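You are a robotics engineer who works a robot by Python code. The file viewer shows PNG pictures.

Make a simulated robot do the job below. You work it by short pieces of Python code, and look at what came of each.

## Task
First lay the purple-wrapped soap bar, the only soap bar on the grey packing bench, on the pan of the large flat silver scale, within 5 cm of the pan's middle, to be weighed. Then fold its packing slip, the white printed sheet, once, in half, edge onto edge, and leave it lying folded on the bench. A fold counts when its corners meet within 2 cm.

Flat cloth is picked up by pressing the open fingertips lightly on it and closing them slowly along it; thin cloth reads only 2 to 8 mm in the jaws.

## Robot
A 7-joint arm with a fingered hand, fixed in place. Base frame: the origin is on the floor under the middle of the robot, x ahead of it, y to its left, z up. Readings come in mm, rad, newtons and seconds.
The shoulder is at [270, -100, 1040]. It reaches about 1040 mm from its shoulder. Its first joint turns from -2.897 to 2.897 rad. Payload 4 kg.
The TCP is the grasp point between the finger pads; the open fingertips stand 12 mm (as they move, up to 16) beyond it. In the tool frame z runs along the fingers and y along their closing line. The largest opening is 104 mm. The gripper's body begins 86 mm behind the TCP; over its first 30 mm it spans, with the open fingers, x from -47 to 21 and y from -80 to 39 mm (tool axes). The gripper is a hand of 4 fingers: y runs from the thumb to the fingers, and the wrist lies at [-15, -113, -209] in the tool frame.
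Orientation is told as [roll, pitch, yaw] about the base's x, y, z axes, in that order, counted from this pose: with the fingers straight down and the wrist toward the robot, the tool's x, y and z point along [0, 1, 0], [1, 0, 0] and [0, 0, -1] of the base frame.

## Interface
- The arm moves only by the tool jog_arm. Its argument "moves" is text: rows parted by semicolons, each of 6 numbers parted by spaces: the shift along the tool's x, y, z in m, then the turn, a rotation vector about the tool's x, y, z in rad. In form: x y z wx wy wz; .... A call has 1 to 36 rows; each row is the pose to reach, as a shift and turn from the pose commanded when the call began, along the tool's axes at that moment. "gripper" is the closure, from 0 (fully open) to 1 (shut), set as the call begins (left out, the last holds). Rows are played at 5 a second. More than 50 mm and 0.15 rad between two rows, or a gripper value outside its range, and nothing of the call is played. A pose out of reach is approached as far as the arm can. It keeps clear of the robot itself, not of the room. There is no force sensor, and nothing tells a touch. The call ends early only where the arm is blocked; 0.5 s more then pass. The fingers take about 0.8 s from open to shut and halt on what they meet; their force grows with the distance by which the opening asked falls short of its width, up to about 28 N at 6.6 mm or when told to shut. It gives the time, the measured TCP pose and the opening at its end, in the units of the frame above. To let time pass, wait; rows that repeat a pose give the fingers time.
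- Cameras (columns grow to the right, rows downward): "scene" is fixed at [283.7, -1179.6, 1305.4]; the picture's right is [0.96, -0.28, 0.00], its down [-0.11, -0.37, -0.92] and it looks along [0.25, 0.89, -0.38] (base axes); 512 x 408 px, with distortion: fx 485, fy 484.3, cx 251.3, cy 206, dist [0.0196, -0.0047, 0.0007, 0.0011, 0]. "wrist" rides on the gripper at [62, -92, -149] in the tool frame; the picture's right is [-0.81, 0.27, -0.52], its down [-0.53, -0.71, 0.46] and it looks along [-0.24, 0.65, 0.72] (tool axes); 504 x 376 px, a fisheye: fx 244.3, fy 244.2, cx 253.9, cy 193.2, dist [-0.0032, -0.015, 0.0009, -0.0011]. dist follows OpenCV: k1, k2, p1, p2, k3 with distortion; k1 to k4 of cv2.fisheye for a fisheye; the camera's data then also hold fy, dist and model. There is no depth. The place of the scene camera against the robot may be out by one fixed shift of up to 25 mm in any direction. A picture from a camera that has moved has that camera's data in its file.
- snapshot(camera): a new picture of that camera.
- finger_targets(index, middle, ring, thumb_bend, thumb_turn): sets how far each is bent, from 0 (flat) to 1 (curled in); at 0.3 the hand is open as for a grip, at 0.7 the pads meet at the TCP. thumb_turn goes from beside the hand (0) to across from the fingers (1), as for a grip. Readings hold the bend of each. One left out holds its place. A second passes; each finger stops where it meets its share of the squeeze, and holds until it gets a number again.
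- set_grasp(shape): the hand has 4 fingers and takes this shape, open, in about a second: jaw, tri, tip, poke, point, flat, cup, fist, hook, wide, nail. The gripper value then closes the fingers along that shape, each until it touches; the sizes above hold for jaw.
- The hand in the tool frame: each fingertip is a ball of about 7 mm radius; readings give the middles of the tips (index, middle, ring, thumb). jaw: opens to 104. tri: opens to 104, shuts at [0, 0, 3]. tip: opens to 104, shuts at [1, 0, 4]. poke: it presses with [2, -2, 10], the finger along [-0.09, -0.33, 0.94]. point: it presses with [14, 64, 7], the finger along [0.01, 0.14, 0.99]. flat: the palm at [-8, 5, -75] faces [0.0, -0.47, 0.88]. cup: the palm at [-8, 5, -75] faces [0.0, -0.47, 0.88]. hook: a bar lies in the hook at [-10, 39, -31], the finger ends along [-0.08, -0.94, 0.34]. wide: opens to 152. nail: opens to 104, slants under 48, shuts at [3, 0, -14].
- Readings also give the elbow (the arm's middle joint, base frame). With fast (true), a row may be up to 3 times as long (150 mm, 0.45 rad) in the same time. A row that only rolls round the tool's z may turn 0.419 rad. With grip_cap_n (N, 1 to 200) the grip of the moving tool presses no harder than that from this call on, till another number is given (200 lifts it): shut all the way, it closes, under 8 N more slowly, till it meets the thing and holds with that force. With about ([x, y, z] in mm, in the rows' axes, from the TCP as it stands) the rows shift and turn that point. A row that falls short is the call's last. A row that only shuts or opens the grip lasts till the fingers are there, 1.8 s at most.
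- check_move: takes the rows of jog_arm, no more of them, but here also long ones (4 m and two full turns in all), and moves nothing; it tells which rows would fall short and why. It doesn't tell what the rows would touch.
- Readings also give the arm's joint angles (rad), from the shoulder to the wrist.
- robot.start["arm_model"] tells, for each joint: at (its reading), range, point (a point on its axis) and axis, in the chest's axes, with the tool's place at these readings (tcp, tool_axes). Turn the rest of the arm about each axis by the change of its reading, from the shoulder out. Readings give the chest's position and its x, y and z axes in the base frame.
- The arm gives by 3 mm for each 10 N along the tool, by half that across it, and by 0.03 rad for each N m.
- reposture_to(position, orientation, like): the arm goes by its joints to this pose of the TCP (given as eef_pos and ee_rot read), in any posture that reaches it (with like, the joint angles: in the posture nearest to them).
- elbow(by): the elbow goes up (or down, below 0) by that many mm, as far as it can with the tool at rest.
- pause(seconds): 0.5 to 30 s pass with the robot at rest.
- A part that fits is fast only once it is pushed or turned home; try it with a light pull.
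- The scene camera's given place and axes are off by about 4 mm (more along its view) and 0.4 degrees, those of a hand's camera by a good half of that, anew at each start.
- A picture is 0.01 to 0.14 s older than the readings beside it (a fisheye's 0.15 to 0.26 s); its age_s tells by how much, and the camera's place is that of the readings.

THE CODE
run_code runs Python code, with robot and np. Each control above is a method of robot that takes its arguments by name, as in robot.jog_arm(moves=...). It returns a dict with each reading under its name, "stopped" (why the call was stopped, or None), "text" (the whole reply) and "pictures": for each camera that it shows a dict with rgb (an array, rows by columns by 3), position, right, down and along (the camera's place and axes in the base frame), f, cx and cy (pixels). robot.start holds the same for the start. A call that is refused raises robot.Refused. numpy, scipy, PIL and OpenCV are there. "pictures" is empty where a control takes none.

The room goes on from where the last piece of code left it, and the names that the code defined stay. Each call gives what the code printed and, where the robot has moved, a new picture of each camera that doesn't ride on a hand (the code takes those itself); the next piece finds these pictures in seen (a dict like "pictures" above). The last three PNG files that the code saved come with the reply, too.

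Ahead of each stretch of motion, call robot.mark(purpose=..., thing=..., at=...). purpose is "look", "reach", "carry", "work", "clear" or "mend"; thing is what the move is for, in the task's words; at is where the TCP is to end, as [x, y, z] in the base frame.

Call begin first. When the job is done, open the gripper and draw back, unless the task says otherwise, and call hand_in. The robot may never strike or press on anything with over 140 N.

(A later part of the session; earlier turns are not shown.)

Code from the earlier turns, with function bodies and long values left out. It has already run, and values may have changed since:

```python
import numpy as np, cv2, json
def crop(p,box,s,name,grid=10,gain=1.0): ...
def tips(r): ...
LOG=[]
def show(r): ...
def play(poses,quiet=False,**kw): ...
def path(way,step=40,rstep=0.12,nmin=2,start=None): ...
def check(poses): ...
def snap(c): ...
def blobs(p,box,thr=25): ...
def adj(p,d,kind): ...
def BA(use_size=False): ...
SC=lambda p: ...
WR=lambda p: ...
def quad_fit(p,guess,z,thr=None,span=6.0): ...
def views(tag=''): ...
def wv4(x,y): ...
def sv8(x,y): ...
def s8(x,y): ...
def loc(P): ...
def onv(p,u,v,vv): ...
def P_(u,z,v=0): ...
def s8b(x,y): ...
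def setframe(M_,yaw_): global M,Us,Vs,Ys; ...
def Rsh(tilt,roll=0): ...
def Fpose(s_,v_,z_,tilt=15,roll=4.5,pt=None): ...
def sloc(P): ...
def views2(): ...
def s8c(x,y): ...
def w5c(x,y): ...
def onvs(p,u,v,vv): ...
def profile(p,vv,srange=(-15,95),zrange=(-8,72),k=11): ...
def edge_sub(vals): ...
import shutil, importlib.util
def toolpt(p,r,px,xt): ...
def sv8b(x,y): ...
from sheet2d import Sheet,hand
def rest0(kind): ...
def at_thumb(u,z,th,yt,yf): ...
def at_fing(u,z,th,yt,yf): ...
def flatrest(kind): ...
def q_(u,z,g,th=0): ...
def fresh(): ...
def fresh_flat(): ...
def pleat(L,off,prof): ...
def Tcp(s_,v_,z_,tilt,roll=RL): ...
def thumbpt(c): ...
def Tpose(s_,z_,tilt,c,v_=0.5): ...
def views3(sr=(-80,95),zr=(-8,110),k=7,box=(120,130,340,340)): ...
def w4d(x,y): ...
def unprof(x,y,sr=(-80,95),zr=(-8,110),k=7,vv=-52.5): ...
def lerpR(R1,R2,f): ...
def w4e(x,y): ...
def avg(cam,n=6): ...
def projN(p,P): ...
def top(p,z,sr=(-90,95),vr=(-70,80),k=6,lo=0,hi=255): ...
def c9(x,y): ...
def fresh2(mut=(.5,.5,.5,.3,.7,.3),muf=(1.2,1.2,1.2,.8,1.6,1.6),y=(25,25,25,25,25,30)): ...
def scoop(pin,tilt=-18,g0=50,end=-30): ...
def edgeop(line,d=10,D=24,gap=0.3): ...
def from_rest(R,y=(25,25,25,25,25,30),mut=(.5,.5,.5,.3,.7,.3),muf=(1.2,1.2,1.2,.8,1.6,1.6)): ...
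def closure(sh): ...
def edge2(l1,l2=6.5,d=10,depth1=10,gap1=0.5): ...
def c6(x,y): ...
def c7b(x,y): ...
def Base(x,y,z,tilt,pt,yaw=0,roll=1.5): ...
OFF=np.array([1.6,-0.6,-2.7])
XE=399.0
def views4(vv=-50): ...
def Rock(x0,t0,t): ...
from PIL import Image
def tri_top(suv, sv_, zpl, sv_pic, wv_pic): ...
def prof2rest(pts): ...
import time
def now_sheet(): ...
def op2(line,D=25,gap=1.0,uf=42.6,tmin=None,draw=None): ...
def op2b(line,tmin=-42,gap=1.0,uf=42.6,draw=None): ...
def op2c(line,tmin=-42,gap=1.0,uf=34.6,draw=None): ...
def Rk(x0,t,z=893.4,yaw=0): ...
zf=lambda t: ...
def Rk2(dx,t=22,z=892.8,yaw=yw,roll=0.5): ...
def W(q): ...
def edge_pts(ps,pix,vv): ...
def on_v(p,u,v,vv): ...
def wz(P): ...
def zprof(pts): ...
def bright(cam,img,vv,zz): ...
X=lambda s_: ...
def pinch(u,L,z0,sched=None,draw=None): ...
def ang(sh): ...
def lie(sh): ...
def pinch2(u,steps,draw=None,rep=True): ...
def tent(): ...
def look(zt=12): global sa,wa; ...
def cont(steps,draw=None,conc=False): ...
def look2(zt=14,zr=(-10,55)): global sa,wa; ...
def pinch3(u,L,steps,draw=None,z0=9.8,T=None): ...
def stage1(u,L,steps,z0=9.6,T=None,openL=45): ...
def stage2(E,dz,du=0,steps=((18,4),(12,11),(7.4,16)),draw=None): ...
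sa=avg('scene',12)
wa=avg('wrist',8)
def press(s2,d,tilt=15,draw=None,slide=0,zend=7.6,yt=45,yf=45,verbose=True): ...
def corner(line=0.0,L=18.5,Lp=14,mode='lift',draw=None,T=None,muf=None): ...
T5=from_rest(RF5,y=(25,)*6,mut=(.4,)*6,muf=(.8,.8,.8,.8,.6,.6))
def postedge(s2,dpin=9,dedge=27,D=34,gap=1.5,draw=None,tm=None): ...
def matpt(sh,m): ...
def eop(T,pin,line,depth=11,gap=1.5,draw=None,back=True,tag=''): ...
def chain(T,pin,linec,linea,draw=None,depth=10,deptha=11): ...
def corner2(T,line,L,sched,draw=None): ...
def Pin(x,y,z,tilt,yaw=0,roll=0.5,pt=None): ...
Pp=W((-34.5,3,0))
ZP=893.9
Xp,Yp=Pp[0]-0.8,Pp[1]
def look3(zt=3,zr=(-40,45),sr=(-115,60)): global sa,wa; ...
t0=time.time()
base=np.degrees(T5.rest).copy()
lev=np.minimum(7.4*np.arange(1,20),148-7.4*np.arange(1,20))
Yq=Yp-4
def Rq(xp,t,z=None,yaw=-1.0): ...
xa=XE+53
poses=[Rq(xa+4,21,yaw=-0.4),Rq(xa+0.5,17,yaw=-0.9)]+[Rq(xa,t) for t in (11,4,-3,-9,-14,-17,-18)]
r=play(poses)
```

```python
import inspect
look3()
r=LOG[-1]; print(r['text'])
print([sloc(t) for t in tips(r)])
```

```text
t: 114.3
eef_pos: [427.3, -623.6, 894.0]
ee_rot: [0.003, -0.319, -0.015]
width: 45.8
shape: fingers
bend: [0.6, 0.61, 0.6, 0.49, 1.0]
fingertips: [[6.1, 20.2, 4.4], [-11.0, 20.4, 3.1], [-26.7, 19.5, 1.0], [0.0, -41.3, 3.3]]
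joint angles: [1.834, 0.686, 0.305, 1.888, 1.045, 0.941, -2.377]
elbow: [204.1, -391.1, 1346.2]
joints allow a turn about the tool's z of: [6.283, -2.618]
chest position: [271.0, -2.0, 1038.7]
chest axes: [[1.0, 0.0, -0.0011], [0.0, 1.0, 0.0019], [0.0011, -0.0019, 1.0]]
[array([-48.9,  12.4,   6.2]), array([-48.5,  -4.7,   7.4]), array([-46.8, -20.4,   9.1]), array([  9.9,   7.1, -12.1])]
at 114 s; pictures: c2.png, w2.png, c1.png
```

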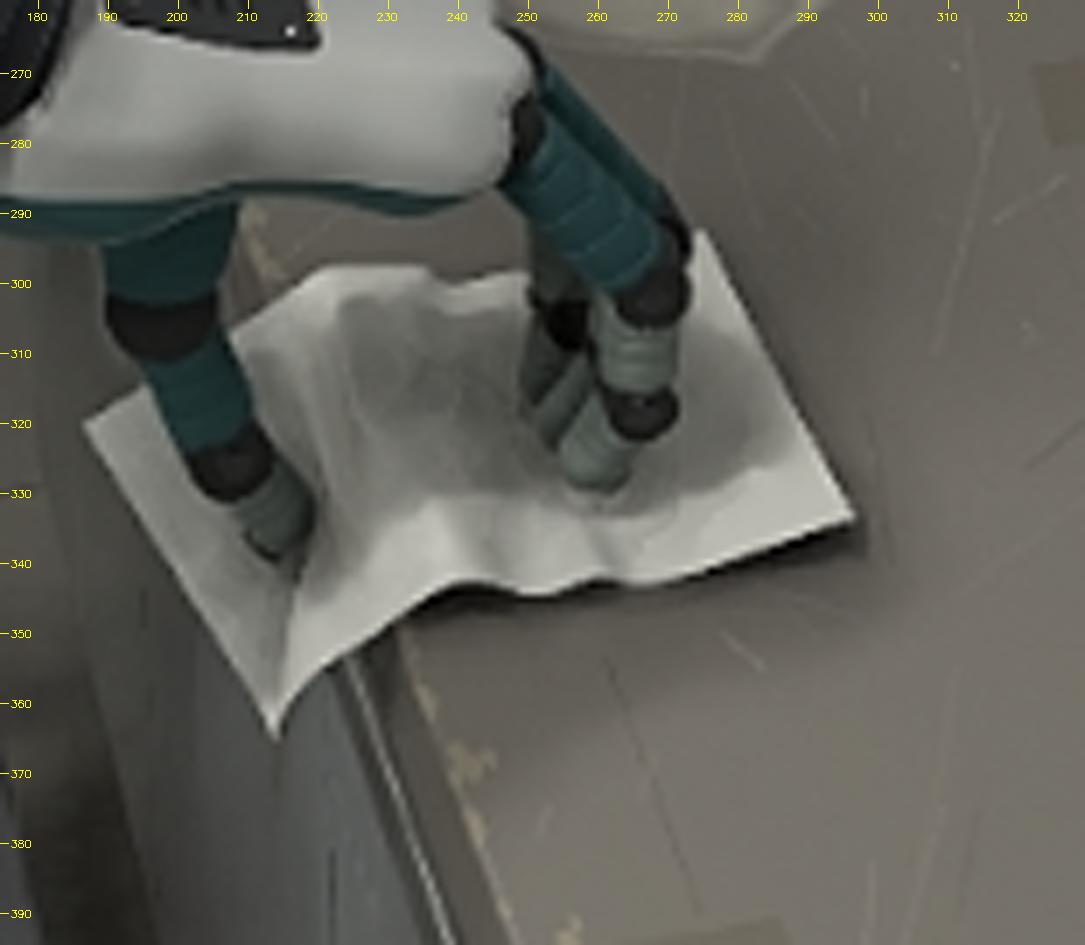

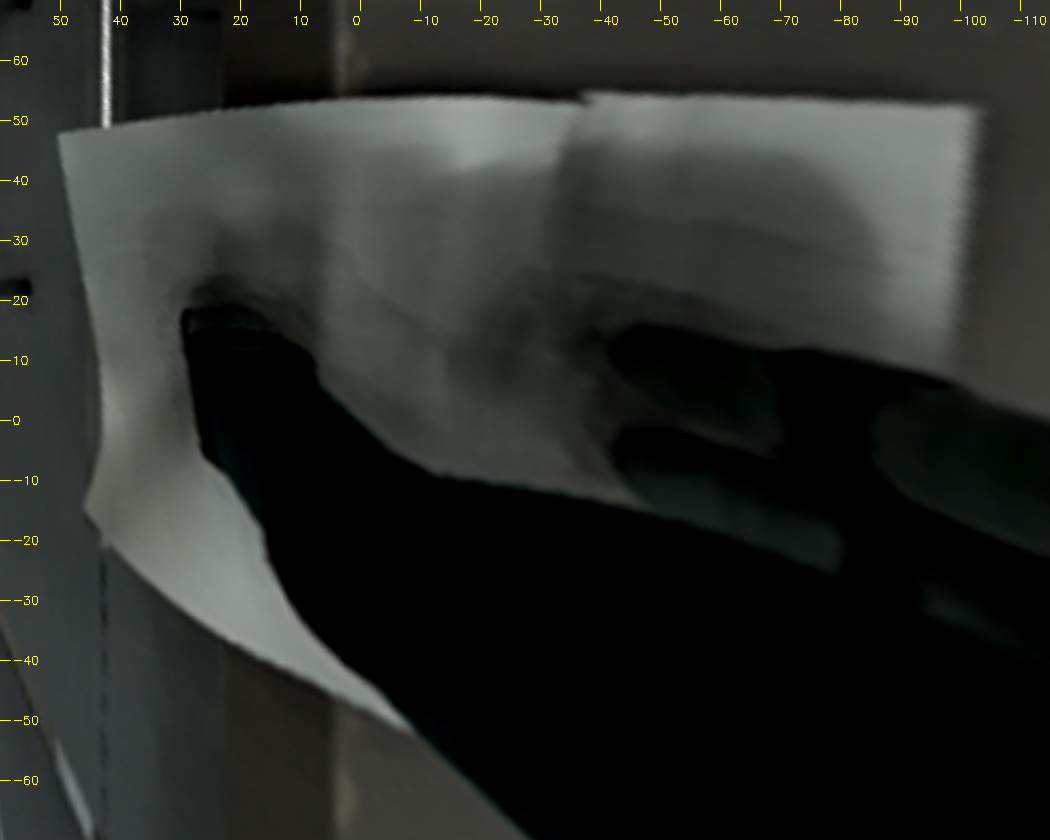

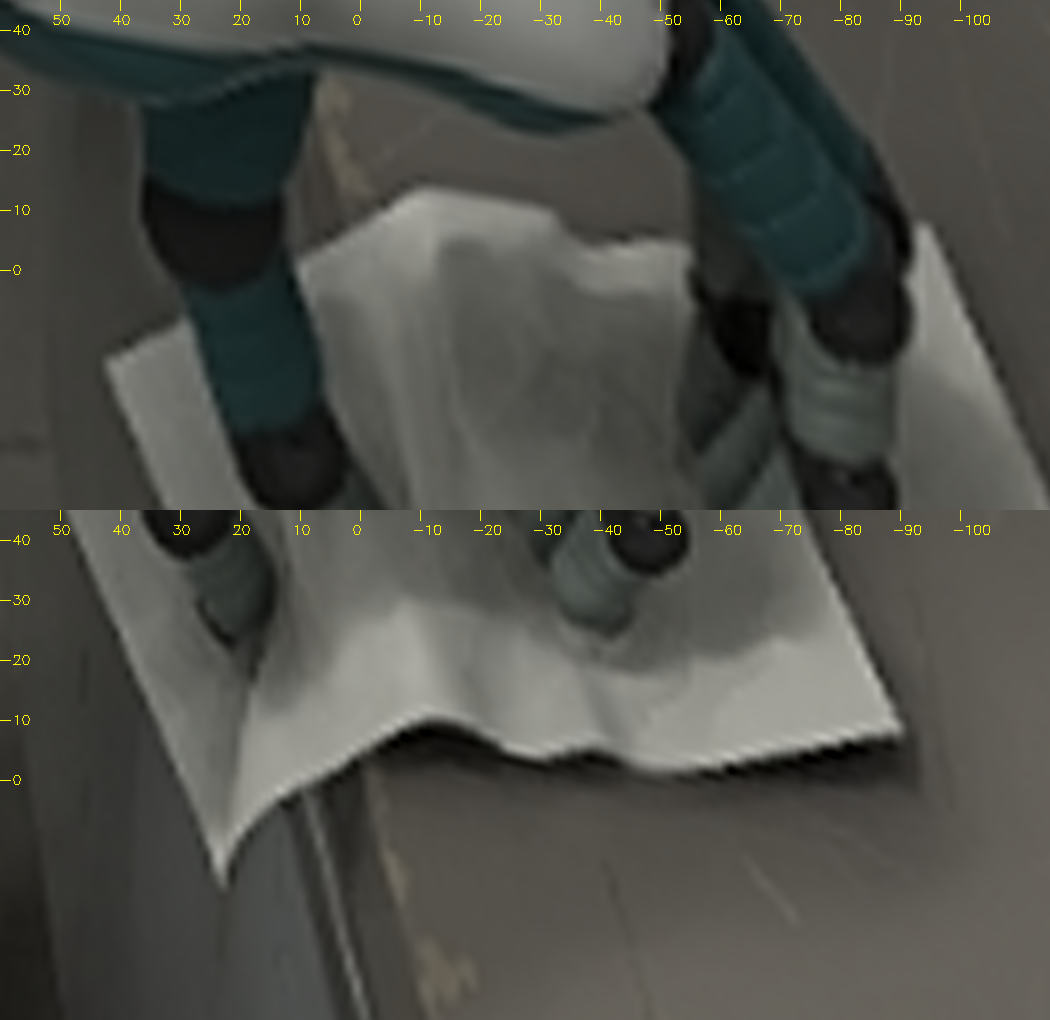

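```python
ps=[Rq(xa,t) for t in (-15,-9,-2,5,12,18,22)]
robot.mark(purpose="work", thing="packing slip", at=list(map(float,ps[-1][0])))
r=play(ps)
print([sloc(t) for t in tips(r)])
look3()
```

```text
{'t': 116.1, 'eef_pos': [435.2, -624.6, 905.4], 'ee_rot': [0.005, 0.38, -0.018], 'width': 43.8, 'bend': [0.63, 0.61, 0.6, 0.49, 1.0], 'stopped': None}
 tips [[451.8, -617.7, 895.3], [451.8, -635.9, 895.5], [452.4, -651.6, 897.1], [395.6, -623.9, 917.7]] 
 q [1.272, 0.557, -0.068, 1.791, 0.431, 0.773, -1.614] cmd [ 437.2 -625.1  902.2]
[array([-52.8,  12.5,   5.3]), array([-52.8,  -5.7,   5.5]), array([-53.4, -21.5,   7.1]), array([ 3.4,  6.3, 27.7])]
at 116 s; pictures: scene, c2.png, w2.png, c1.png
```

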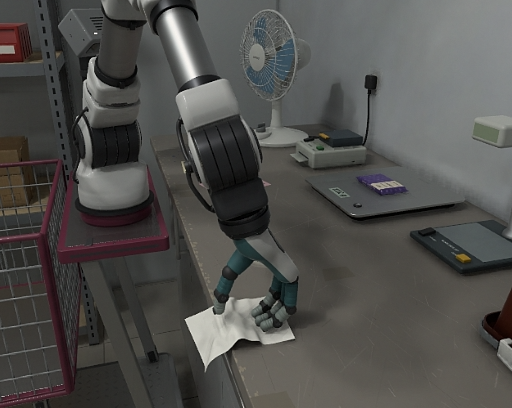

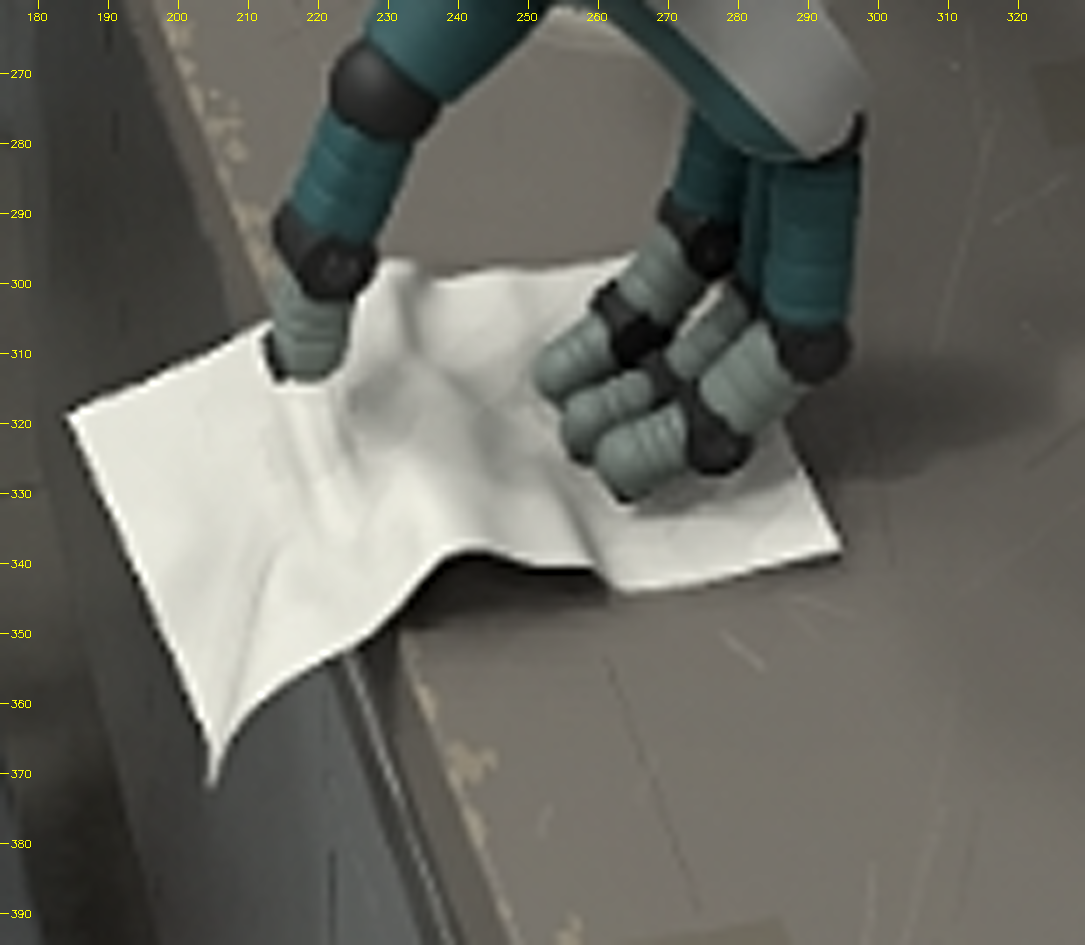

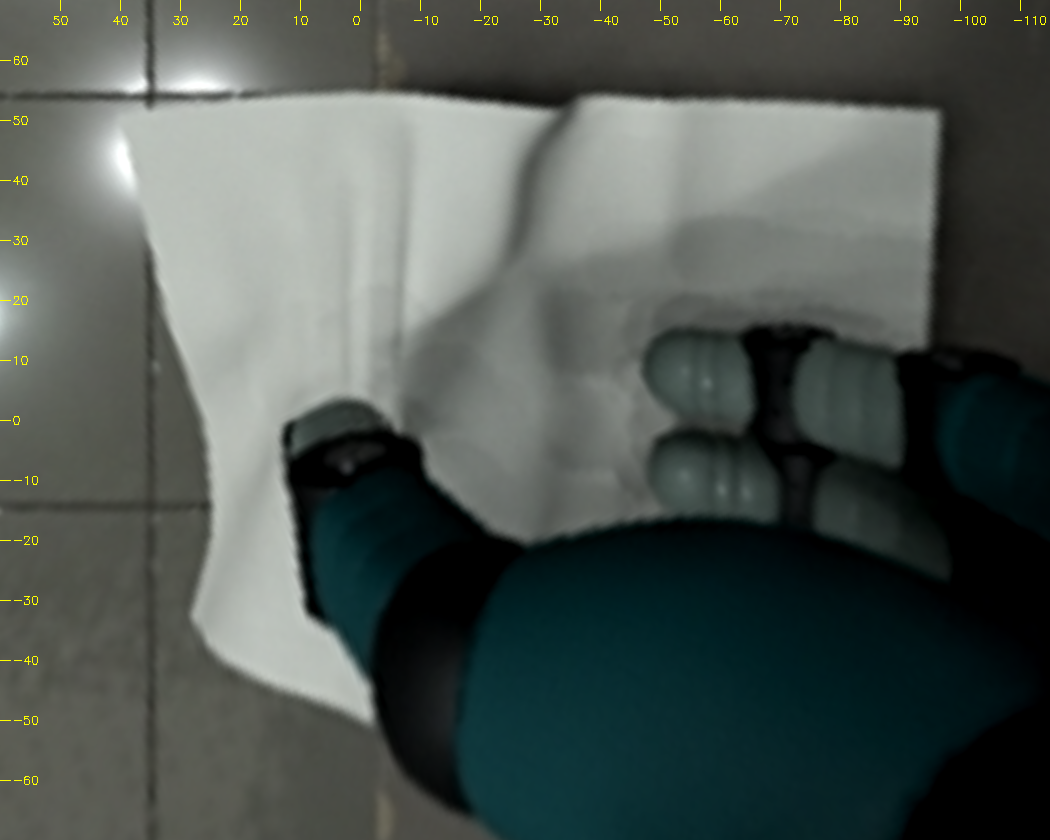

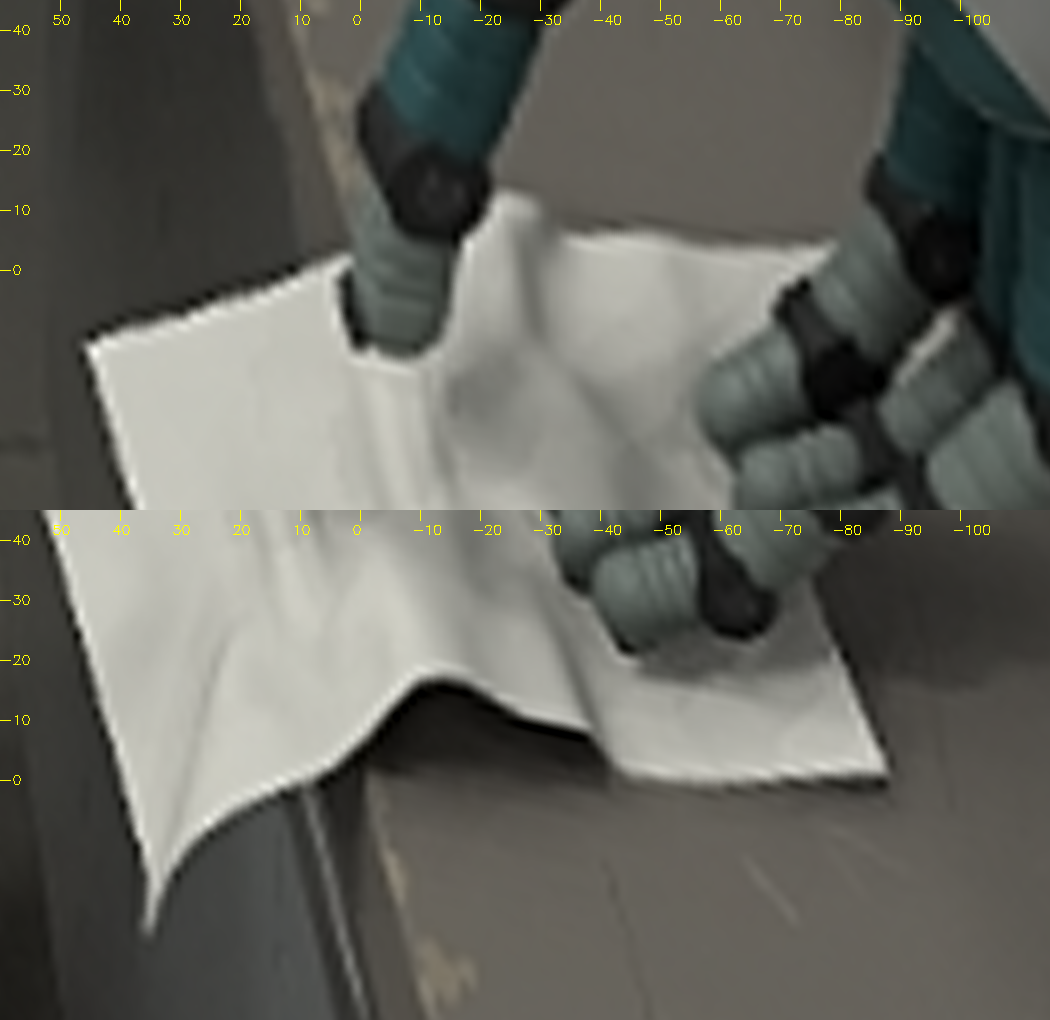

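```python
import time
def rest(d):
    R=np.zeros(19)
    for m,a in d.items(): R[int(round(m/7.4))-1]+=a
    return R
py={44:-7,52:18,59:-29,67:-12,74:-32,81:-12,89:22,104:-17}
my={7:-15,15:-15,22:-20,30:-15,44:0,52:27,59:-14,67:-52,74:-30,89:-10,104:25}
py2=dict(py); py2[44]=-27
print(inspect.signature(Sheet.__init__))
t0=time.time()
E1=from_rest([rest(py),rest(my),rest(py2),rest(py),rest(my),rest(py2)],y=(25,25,25,30,30,30),mut=(.5,)*6,muf=(.7,)*6)
c,l=corner2(E1,77,21,[(17,0),(14,5),(11,12),(7.4,20)],draw='m1.png')
p_=press(l,6,draw='m2.png')
print(time.time()-t0)
```

```text
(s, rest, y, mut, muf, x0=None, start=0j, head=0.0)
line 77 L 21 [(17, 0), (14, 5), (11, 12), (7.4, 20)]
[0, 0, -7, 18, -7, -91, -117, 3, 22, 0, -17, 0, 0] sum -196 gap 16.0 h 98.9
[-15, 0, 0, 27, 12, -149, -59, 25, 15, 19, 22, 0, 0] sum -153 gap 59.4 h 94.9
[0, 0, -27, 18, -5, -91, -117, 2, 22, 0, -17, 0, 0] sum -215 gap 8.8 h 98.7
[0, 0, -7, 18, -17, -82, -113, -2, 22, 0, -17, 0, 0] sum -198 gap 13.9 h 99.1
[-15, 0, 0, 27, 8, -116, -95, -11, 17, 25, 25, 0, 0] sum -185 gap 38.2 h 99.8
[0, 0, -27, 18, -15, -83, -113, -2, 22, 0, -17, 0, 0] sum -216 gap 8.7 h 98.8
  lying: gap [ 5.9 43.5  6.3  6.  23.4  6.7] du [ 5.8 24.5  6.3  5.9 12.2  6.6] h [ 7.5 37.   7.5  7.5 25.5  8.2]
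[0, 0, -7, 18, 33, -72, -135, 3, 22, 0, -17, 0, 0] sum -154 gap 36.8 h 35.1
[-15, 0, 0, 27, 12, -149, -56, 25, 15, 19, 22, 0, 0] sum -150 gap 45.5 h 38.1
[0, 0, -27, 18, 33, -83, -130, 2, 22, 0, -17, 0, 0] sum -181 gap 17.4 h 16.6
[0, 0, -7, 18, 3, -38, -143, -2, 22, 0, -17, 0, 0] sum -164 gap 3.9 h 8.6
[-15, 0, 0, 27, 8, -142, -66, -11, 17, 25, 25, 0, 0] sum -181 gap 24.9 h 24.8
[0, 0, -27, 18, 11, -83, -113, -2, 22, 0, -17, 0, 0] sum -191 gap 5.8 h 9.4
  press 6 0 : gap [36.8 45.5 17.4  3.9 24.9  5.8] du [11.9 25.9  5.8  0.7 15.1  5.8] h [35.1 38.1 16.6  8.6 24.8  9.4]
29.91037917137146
at 116 s; pictures: m1.png, m2.png
```

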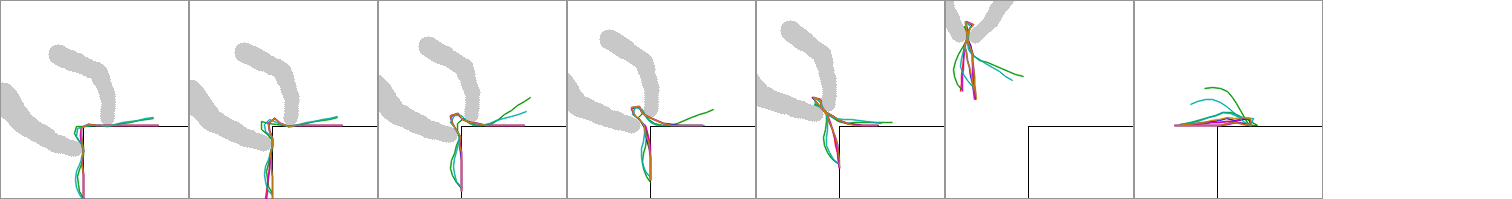

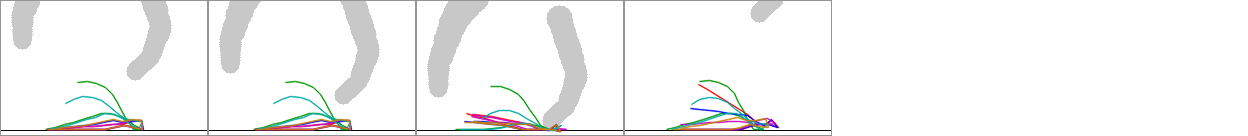

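```python
import os
print(os.cpu_count())
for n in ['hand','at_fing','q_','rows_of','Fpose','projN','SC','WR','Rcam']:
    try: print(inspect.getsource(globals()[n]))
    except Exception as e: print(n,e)
print({k:(v if np.size(v)<8 else np.shape(v)) for k,v in E1.__dict__.items() if k!='frames'})
import scipy.linalg as sla
A=np.random.rand(140,945)*0.01; A[0]+=10
t0=time.time()
for _ in range(50): sla.solveh_banded(A,np.ones(945),lower=True,check_finite=False)
print((time.time()-t0)/50)
sa_pin,wa_pin=sa,wa
```

```text
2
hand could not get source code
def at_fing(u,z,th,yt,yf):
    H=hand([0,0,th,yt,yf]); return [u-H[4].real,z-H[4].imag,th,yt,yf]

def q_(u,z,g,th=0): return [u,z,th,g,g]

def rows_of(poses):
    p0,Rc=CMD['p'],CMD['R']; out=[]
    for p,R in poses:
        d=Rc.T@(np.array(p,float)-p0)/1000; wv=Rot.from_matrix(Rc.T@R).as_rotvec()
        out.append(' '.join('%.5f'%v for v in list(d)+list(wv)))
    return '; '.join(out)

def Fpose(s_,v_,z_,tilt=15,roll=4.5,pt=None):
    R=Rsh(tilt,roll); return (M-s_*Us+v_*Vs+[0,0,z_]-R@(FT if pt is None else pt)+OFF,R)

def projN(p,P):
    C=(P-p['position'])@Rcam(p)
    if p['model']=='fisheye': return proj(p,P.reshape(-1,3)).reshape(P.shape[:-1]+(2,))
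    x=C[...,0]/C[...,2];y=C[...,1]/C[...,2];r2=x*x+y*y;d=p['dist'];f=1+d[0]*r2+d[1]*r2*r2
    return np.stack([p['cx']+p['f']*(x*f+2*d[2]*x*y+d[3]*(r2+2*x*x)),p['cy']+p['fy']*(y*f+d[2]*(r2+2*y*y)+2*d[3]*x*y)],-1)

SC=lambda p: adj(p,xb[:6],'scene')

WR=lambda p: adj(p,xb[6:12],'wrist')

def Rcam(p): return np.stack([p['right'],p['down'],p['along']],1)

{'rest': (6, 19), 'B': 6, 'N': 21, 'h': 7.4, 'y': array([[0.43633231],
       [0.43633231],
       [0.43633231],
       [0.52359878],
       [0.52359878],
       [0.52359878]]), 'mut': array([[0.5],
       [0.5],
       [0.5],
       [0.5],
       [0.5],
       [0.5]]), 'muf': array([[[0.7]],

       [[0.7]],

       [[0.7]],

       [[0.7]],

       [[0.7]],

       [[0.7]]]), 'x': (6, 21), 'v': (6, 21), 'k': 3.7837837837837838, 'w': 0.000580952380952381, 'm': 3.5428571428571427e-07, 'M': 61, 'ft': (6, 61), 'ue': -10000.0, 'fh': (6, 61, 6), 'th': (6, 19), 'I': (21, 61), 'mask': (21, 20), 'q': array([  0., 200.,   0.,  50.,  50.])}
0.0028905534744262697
at 116 s; pictures: none, as the robot has not moved
```

```python
for yt,yf in ((41,20),(21,21),(7.4,7.4),(55,55)):
    H=hand([0,0,0,yt,yf]); print(yt,yf,np.round(H,1))
print(np.round(hand([0,0,20,41,20]),1))
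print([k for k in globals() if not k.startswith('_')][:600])
```

```text
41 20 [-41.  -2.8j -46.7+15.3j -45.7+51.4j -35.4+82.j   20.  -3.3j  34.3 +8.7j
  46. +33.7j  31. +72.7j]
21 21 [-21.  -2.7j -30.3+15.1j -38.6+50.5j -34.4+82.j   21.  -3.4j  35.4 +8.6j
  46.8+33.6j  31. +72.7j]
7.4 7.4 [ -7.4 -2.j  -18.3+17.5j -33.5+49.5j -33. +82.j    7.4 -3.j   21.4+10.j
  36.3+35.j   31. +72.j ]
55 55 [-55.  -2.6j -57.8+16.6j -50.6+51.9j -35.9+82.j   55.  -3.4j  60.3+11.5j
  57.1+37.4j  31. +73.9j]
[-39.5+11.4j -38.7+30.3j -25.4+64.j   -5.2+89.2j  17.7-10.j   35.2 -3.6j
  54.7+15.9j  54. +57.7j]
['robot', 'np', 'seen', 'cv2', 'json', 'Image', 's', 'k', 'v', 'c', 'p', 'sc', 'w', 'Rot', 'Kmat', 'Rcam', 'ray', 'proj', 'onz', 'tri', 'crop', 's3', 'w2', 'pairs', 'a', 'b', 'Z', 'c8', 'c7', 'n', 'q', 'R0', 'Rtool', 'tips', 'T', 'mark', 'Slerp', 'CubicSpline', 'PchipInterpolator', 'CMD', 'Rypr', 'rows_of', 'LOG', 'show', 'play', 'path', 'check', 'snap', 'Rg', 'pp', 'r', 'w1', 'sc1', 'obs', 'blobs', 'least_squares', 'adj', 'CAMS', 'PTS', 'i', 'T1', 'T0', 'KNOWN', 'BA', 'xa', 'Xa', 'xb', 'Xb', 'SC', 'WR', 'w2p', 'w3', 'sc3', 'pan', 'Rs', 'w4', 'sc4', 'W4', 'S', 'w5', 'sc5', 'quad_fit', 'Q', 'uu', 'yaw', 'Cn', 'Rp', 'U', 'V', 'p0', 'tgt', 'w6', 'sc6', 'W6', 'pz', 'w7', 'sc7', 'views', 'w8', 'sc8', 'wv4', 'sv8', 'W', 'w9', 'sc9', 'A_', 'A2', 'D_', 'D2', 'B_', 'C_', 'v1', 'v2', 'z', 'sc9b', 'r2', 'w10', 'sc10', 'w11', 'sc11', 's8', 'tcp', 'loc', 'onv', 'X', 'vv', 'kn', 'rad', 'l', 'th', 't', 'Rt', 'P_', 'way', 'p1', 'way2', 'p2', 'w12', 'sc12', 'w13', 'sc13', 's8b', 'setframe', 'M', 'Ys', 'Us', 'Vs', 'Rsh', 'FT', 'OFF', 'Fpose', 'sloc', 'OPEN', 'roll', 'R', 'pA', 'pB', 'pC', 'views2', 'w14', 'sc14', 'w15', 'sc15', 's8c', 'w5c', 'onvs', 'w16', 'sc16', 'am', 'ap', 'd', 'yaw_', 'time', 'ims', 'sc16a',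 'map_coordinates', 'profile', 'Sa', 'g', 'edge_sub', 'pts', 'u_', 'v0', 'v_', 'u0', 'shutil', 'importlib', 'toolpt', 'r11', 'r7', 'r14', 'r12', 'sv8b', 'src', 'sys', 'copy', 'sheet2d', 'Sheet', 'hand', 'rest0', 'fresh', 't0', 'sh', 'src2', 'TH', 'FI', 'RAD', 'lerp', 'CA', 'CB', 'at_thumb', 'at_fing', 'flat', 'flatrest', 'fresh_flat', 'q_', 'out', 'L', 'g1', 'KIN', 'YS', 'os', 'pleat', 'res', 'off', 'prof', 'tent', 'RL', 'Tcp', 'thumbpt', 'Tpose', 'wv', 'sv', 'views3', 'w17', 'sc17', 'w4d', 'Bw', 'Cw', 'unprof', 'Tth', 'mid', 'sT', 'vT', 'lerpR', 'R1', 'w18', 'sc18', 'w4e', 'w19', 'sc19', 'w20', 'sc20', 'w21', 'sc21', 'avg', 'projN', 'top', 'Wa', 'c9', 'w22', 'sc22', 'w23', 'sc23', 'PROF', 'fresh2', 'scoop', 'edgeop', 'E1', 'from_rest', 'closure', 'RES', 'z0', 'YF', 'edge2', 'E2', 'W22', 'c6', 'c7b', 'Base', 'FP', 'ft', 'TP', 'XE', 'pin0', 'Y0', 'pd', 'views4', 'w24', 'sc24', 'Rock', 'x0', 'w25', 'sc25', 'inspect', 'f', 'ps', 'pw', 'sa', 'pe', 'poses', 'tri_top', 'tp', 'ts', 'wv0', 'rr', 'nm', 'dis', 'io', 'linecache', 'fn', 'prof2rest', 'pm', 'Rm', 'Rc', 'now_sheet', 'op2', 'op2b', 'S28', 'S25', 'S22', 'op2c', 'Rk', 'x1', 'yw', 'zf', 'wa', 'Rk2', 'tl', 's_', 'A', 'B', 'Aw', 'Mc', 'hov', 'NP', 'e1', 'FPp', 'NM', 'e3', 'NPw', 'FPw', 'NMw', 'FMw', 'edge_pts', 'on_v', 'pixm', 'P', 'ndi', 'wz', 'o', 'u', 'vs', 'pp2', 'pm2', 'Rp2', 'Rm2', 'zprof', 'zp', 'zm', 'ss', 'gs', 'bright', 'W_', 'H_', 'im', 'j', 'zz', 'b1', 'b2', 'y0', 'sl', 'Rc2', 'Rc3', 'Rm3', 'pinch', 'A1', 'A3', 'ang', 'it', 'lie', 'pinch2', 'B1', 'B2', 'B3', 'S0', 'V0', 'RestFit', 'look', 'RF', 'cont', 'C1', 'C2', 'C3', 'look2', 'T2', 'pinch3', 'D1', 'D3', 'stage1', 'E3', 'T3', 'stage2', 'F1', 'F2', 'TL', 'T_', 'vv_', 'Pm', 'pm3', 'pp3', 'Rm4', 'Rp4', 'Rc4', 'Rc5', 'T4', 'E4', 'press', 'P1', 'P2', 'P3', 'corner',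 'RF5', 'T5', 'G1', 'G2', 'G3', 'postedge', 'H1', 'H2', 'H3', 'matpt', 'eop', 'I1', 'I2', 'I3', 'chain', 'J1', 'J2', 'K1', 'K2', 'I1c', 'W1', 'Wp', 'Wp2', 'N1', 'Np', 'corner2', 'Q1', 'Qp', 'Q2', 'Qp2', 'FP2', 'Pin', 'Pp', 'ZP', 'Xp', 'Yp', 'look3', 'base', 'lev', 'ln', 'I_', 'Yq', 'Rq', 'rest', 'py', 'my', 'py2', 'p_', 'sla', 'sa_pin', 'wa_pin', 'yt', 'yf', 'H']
at 116 s; pictures: none, as the robot has not moved
```

```python
src3='''
import numpy as np, scipy.linalg as sla, copy, cv2
from scipy.spatial import cKDTree
NX,NY=21,15; hx,hy=7.4,7.5; NV=NX*NY
def vid(i,j): return j*NX+i
def cr(a,b): return np.stack([a[:,1]*b[:,2]-a[:,2]*b[:,1],a[:,2]*b[:,0]-a[:,0]*b[:,2],a[:,0]*b[:,1]-a[:,1]*b[:,0]],1)
def dot(a,b): return np.einsum('ij,ij->i',a,b)
def bidx(V):
    D=(3*V[:,:,None]+np.arange(3)).reshape(len(V),-1); r=D[:,:,None]; c=D[:,None,:]; m=(r>=c)
    return D,m,((r-c)*(3*NV)+c)[m]
class Mesh:
    def __init__(s,diag=1):
        T=[]
        for j in range(NY-1):
            for i in range(NX-1):
                a,b,c,d=vid(i,j),vid(i+1,j),vid(i+1,j+1),vid(i,j+1)
                dd=diag if diag else (1 if (i+j)%2 else -1)
                T+= [(a,b,c),(a,c,d)] if dd>0 else [(a,b,d),(b,c,d)]
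        s.T=np.array(T); s.I=np.arange(NV)%NX; s.J=np.arange(NV)//NX
        s.X=np.c_[s.I*hx,s.J*hy-52.5,np.zeros(NV)]
        he={}
        for t in T:
            for k in range(3): he[(t[k],t[(k+1)%3])]=t[(k+2)%3]
        s.E=np.array(sorted({tuple(sorted(k)) for k in he}))
        s.H=np.array([(a,b,he[(a,b)],he[(b,a)]) for a,b in s.E if (a,b) in he and (b,a) in he])
        s.l0=np.linalg.norm(s.X[s.E[:,0]]-s.X[s.E[:,1]],axis=1)
        s.hl=np.linalg.norm(s.X[s.H[:,0]]-s.X[s.H[:,1]],axis=1); s.hw=s.hl**2/(hx*hy)
        s.hm=(s.X[s.H[:,0]]+s.X[s.H[:,1]])/2
        s.kind=np.where(s.I[s.H[:,0]]==s.I[s.H[:,1]],0,np.where(s.J[s.H[:,0]]==s.J[s.H[:,1]],1,2))
        s.A=np.bincount(s.T.ravel(),minlength=NV)*hx*hy/6
        s.bE=bidx(s.E); s.bH=bidx(s.H)
        v=np.arange(NV)
        s.SV=np.r_[np.c_[v,v,v],np.c_[s.E,s.E[:,0]],s.T]
        s.SW=np.r_[np.tile([1,0,0.],(NV,1)),np.tile([.5,.5,0],(len(s.E),1)),np.full((len(s.T),3),1/3)]
        s.TI=s.I[s.T].mean(1)
    def __deepcopy__(s,m): return s
    def ang(s,x,ref=None,grad=False):
        x0,x1,x2,x3=(x[s.H[:,k]] for k in range(4)); e=x1-x0; a=x2-x0; b=x3-x0
        nA=cr(e,a); nB=cr(b,e); l2=dot(e,e); l=np.sqrt(l2)
        th=np.arctan2(dot(cr(nB,nA),e)/l,dot(nA,nB))
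        if ref is not None: th=th+2*np.pi*np.round((ref-th)/(2*np.pi))
        if not grad: return th
        g2=nA*(l/dot(nA,nA))[:,None]; g3=nB*(l/dot(nB,nB))[:,None]; tA=(dot(a,e)/l2)[:,None]; tB=(dot(b,e)/l2)[:,None]
        return th,np.concatenate([-(1-tA)*g2-(1-tB)*g3,-tA*g2-tB*g3,g2,g3],1)
class S3:
    def __init__(s,mesh,x,th0=None,ks=2.,D=0.27,y=25,mut=.5,muf=.7,mus=.4,kc=3.,rt=0.5,ycurv=True):
        s.m=mesh; s.x=x.copy(); s.v=0*x; s.th=mesh.ang(x); s.th0=s.th.copy() if th0 is None else th0.copy()
        s.ks=ks; s.kb=D*mesh.hw; s.y=np.radians(y)*(7.5/mesh.hl if ycurv else np.ones(len(mesh.H))); s.mut,s.muf,s.mus,s.kc,s.rt=mut,muf,mus,kc,rt
        s.w=mesh.A*0.785e-6; s.ue=0.; s.caps=np.zeros((0,7)); s.frames=[]; s.bench=True; s.its=0; s.F=None
    def contacts(s,x,c0,c1):
        m=s.m; V=[];Wt=[];N=[];D0=[];MU=[];DS=[];ID=[]
        def add(v,w,n,d0,mu,ds=None,id_=-1):
            k=len(v)
            if not k: return
            if v.shape[1]<4: v=np.c_[v,np.repeat(v[:,:1],4-v.shape[1],1)]; w=np.c_[w,np.zeros((k,4-w.shape[1]))]
            V.append(v);Wt.append(w);N.append(n);D0.append(d0);MU.append(np.full(k,mu));DS.append(np.zeros((k,3)) if ds is None else ds); ID.append(np.full(k,id_))
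        if s.bench:
            u=x[:,0]-s.ue; z=x[:,2]; n=np.zeros((NV,3)); top=(u>=-z); n[top,2]=1; n[~top,0]=-1
            c=(u<0)&(z>0); d=np.hypot(u,z)+1e-9; n[c]=np.c_[u/d,0*u,z/d][c]
            d0=n[:,0]*s.ue+s.rt; g=dot(n,x)-d0; k=np.where((g<3.5)&(z>-36))[0]
            add(k[:,None],np.ones((len(k),1)),n[k],d0[k],s.mut)
            a=np.c_[u,z][m.E[:,0]]; e=np.c_[u,z][m.E[:,1]]-a; l2=(e*e).sum(1)+1e-9; t=-(a*e).sum(1)/l2
            nn=np.c_[-e[:,1],e[:,0]]/np.sqrt(l2)[:,None]; nn*=np.sign(nn[:,1]-nn[:,0])[:,None]; g=(nn*a).sum(1)-s.rt
            k=np.where((t>0)&(t<1)&(l2>4)&(nn[:,0]<=0)&(nn[:,1]>=0)&(g<2.5)&(g>-4))[0]
            add(m.E[k],np.c_[1-t[k],t[k]],np.c_[nn[k,0],0*k,nn[k,1]],nn[k,0]*s.ue+s.rt,s.mut)
        if len(c1):
            P=np.einsum('ijk,ij->ik',x[m.SV],m.SW)
            for q,(p0,p1) in enumerate(zip(c0,c1)):
                e=p0[3:6]-p0[:3]; t=np.clip((P-p0[:3])@e/(e@e),0,1); r=P-p0[:3]-t[:,None]*e; d=np.sqrt(dot(r,r))
                k=np.where(d<p0[6]+s.rt+2.2)[0]
                if not len(k): continue
                n=r[k]/d[k,None]; e1=p1[3:6]-p1[:3]; ca=p0[:3]+t[k,None]*e; cb=p1[:3]+t[k,None]*e1
                om=np.cross(e/np.linalg.norm(e),e1/np.linalg.norm(e1))
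                add(m.SV[k],m.SW[k],n,dot(n,cb)+p0[6]+s.rt,s.muf,cb-ca+np.cross(om,n*p0[6]),q)
        a=x[m.T[:,0]]; e1=x[m.T[:,1]]-a; e2=x[m.T[:,2]]-a; nt=cr(e1,e2); nt/=np.sqrt(dot(nt,nt))[:,None]
        nv=np.stack([np.bincount(m.T.ravel(),np.repeat(nt[:,k],3),NV) for k in range(3)],1); nv/=np.sqrt(dot(nv,nv))[:,None]+1e-9
        pr=cKDTree(x).sparse_distance_matrix(cKDTree(a+(e1+e2)/3),6.5,output_type='ndarray'); i=pr['i']; t=pr['j']
        k=(np.abs(m.I[i]-m.TI[t])>1.1)&(dot(nv[i],nt[t])<-0.3); i=i[k]; t=t[k]
        if len(i):
            r=x[i]-a[t]; A=dot(e1[t],e1[t]);B=dot(e1[t],e2[t]);C=dot(e2[t],e2[t]);d1=dot(r,e1[t]);d2=dot(r,e2[t]); dn=A*C-B*B
            b1=(C*d1-B*d2)/dn; b2=(A*d2-B*d1)/dn; b0=1-b1-b2; g=-dot(r,nt[t])-2*s.rt
            k=(np.minimum(np.minimum(b0,b1),b2)>-0.08)&(g<2.5)&(g>-4)
            add(np.c_[i,m.T[t]][k],np.c_[np.ones(len(i)),-b0,-b1,-b2][k],-nt[t][k],np.full(k.sum(),2*s.rt),s.mus,None,-2)
        if not V: add(np.zeros((1,1),int),np.ones((1,1)),np.array([[0,0,1.]]),np.array([-1e6]),0)
        return [np.concatenate(q) for q in (V,Wt,N,D0,MU,DS,ID)]
    def step(s,caps=None,dt=0.02,nit=14,plastic=True,damp=0.6):
        m=s.m; c1=s.caps if caps is None else caps; c0=s.caps if len(s.caps)==len(c1) else c1
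        x0=s.x; V,Wt,N,D0,MU,DS,ID=s.contacts(x0,c0,c1); bC=bidx(V)
        mi=(s.w/9810/dt**2)[:,None]; xt=x0+s.v*damp; eps=0.015
        P0=np.einsum('ijk,ij->ik',x0[V],Wt); ref=P0+DS
        kc=np.where(ID==-1,s.kc*0.5,s.kc*np.where(ID==-2,1,0.35))
        lam=kc*np.maximum(0,D0-dot(N,ref))
        yv=s.y if plastic else s.y*100
        def energy(x,full=False):
            e=x[m.E[:,1]]-x[m.E[:,0]]; l=np.sqrt(dot(e,e)); dl=l-m.l0
            if full: th,gh=m.ang(x,s.th,True)
            else: th=m.ang(x,s.th)
            d=th-s.th0; dc=np.clip(d,-yv,yv)
            P=np.einsum('ijk,ij->ik',x[V],Wt); g=dot(N,P)-D0; gm=np.minimum(g,0)
            r=P-ref; r=r-N*dot(N,r)[:,None]; f=np.sqrt(dot(r,r)+eps*eps)
            E=.5*(mi*(x-xt)**2).sum()+s.w@x[:,2]+.5*s.ks*dl@dl+(s.kb*dc*(d-.5*dc)).sum()+.5*(kc*gm*gm).sum()
            if not full: return E+(MU*lam)@f
            return E,e,l,dl,th,gh,d,dc,g,gm,r,f
        x=x0+s.v*0.9; I3=np.eye(3); NN=N[:,:,None]*N[:,None,:]; WW=Wt[:,:,None]*Wt[:,None,:]
        bw=max(bC[2].max(),m.bH[2].max())//(3*NV)+1; idx=np.r_[m.bE[2],m.bH[2],bC[2]]; sg=np.array([[1,-1],[-1,1.]])
        for it in range(nit):
            E,e,l,dl,th,gh,d,dc,g,gm,r,f=energy(x,True)
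            if 0<it<nit-3: lam=0.5*lam-0.5*kc*gm
            E+=(MU*lam)@f; dv=e/l[:,None]; fe=(s.ks*dl)[:,None]*dv
            fc=(kc*gm)[:,None]*N+(MU*lam/f)[:,None]*r
            G=(mi*(x-xt)).ravel(); G[2::3]+=s.w
            G+=np.bincount(m.bE[0].ravel(),np.c_[-fe,fe].ravel(),3*NV)+np.bincount(m.bH[0].ravel(),(gh*(s.kb*dc)[:,None]).ravel(),3*NV)+np.bincount(bC[0].ravel(),(Wt[:,:,None]*fc[:,None,:]).ravel(),3*NV)
            dd=dv[:,:,None]*dv[:,None,:]; Ke=s.ks*(dd+(np.maximum(dl,0)/l)[:,None,None]*(I3-dd))
            HE=(sg[None,:,None,:,None]*Ke[:,None,:,None,:]).reshape(-1,6,6)
            wh=s.kb*np.where(np.abs(d)>yv,0.25,1); HH=(gh*wh[:,None])[:,:,None]*gh[:,None,:]
            rr=r/f[:,None]; act=np.where(g<0,1,np.where(g<0.004,0.05,0))
            Kc=(kc*act)[:,None,None]*NN+(MU*lam/f)[:,None,None]*(I3-NN-0.8*rr[:,:,None]*rr[:,None,:])
            HC=(WW[:,:,None,:,None]*Kc[:,None,:,None,:]).reshape(-1,12,12)
            Bd=np.bincount(idx,np.r_[HE[m.bE[1]],HH[m.bH[1]],HC[bC[1]]],bw*3*NV).reshape(bw,-1); Bd[0]+=np.repeat(mi[:,0],3)*1.5+2e-6
            dx=-sla.solveh_banded(Bd,G,lower=True,check_finite=False,overwrite_ab=True).reshape(-1,3)
            mx=np.abs(dx).max(); a=min(1,2.5/mx); s.its+=1
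            for ls in range(7):
                if energy(x+a*dx)<E: break
                a*=0.4
            x=x+a*dx
            if mx<0.03 and it>1: break
        th=m.ang(x,s.th); s.th=th
        if plastic: s.th0=th-np.clip(th-s.th0,-s.y,s.y)
        s.v=np.clip(x-x0,-2.5,2.5); s.x=x; s.caps=c1
        P=np.einsum('ijk,ij->ik',x[V],Wt); fn=kc*np.maximum(0,D0-dot(N,P)); s.F=np.bincount(ID[ID>=0],fn[ID>=0],max(1,len(c1)))
    def settle(s,n=12,**k):
        for _ in range(n):
            s.step(dt=0.03,**k)
    def grid(s): return s.x.reshape(NY,NX,3)
    def snap(s): s.frames.append((s.x.copy(),s.caps.copy(),s.ue))
'''
open('sheet3d.py','w').write(src3)
import sheet3d; importlib.reload(sheet3d); from sheet3d import Mesh,S3,NX,NY,NV
ME=Mesh(1)
x=ME.X.copy(); x[:,0]-=60; x[:,2]=0.5
s1=S3(ME,x); t0=time.time(); s1.settle(15); print(time.time()-t0,s1.its, s1.grid()[[0,7,14],0].round(1))
```

```text
0.3804464340209961 70 [[-59.2 -52.5  -8.9]
 [-59.1  -0.   -9.8]
 [-58.9  52.5 -10.9]]
at 116 s; pictures: none, as the robot has not moved
```

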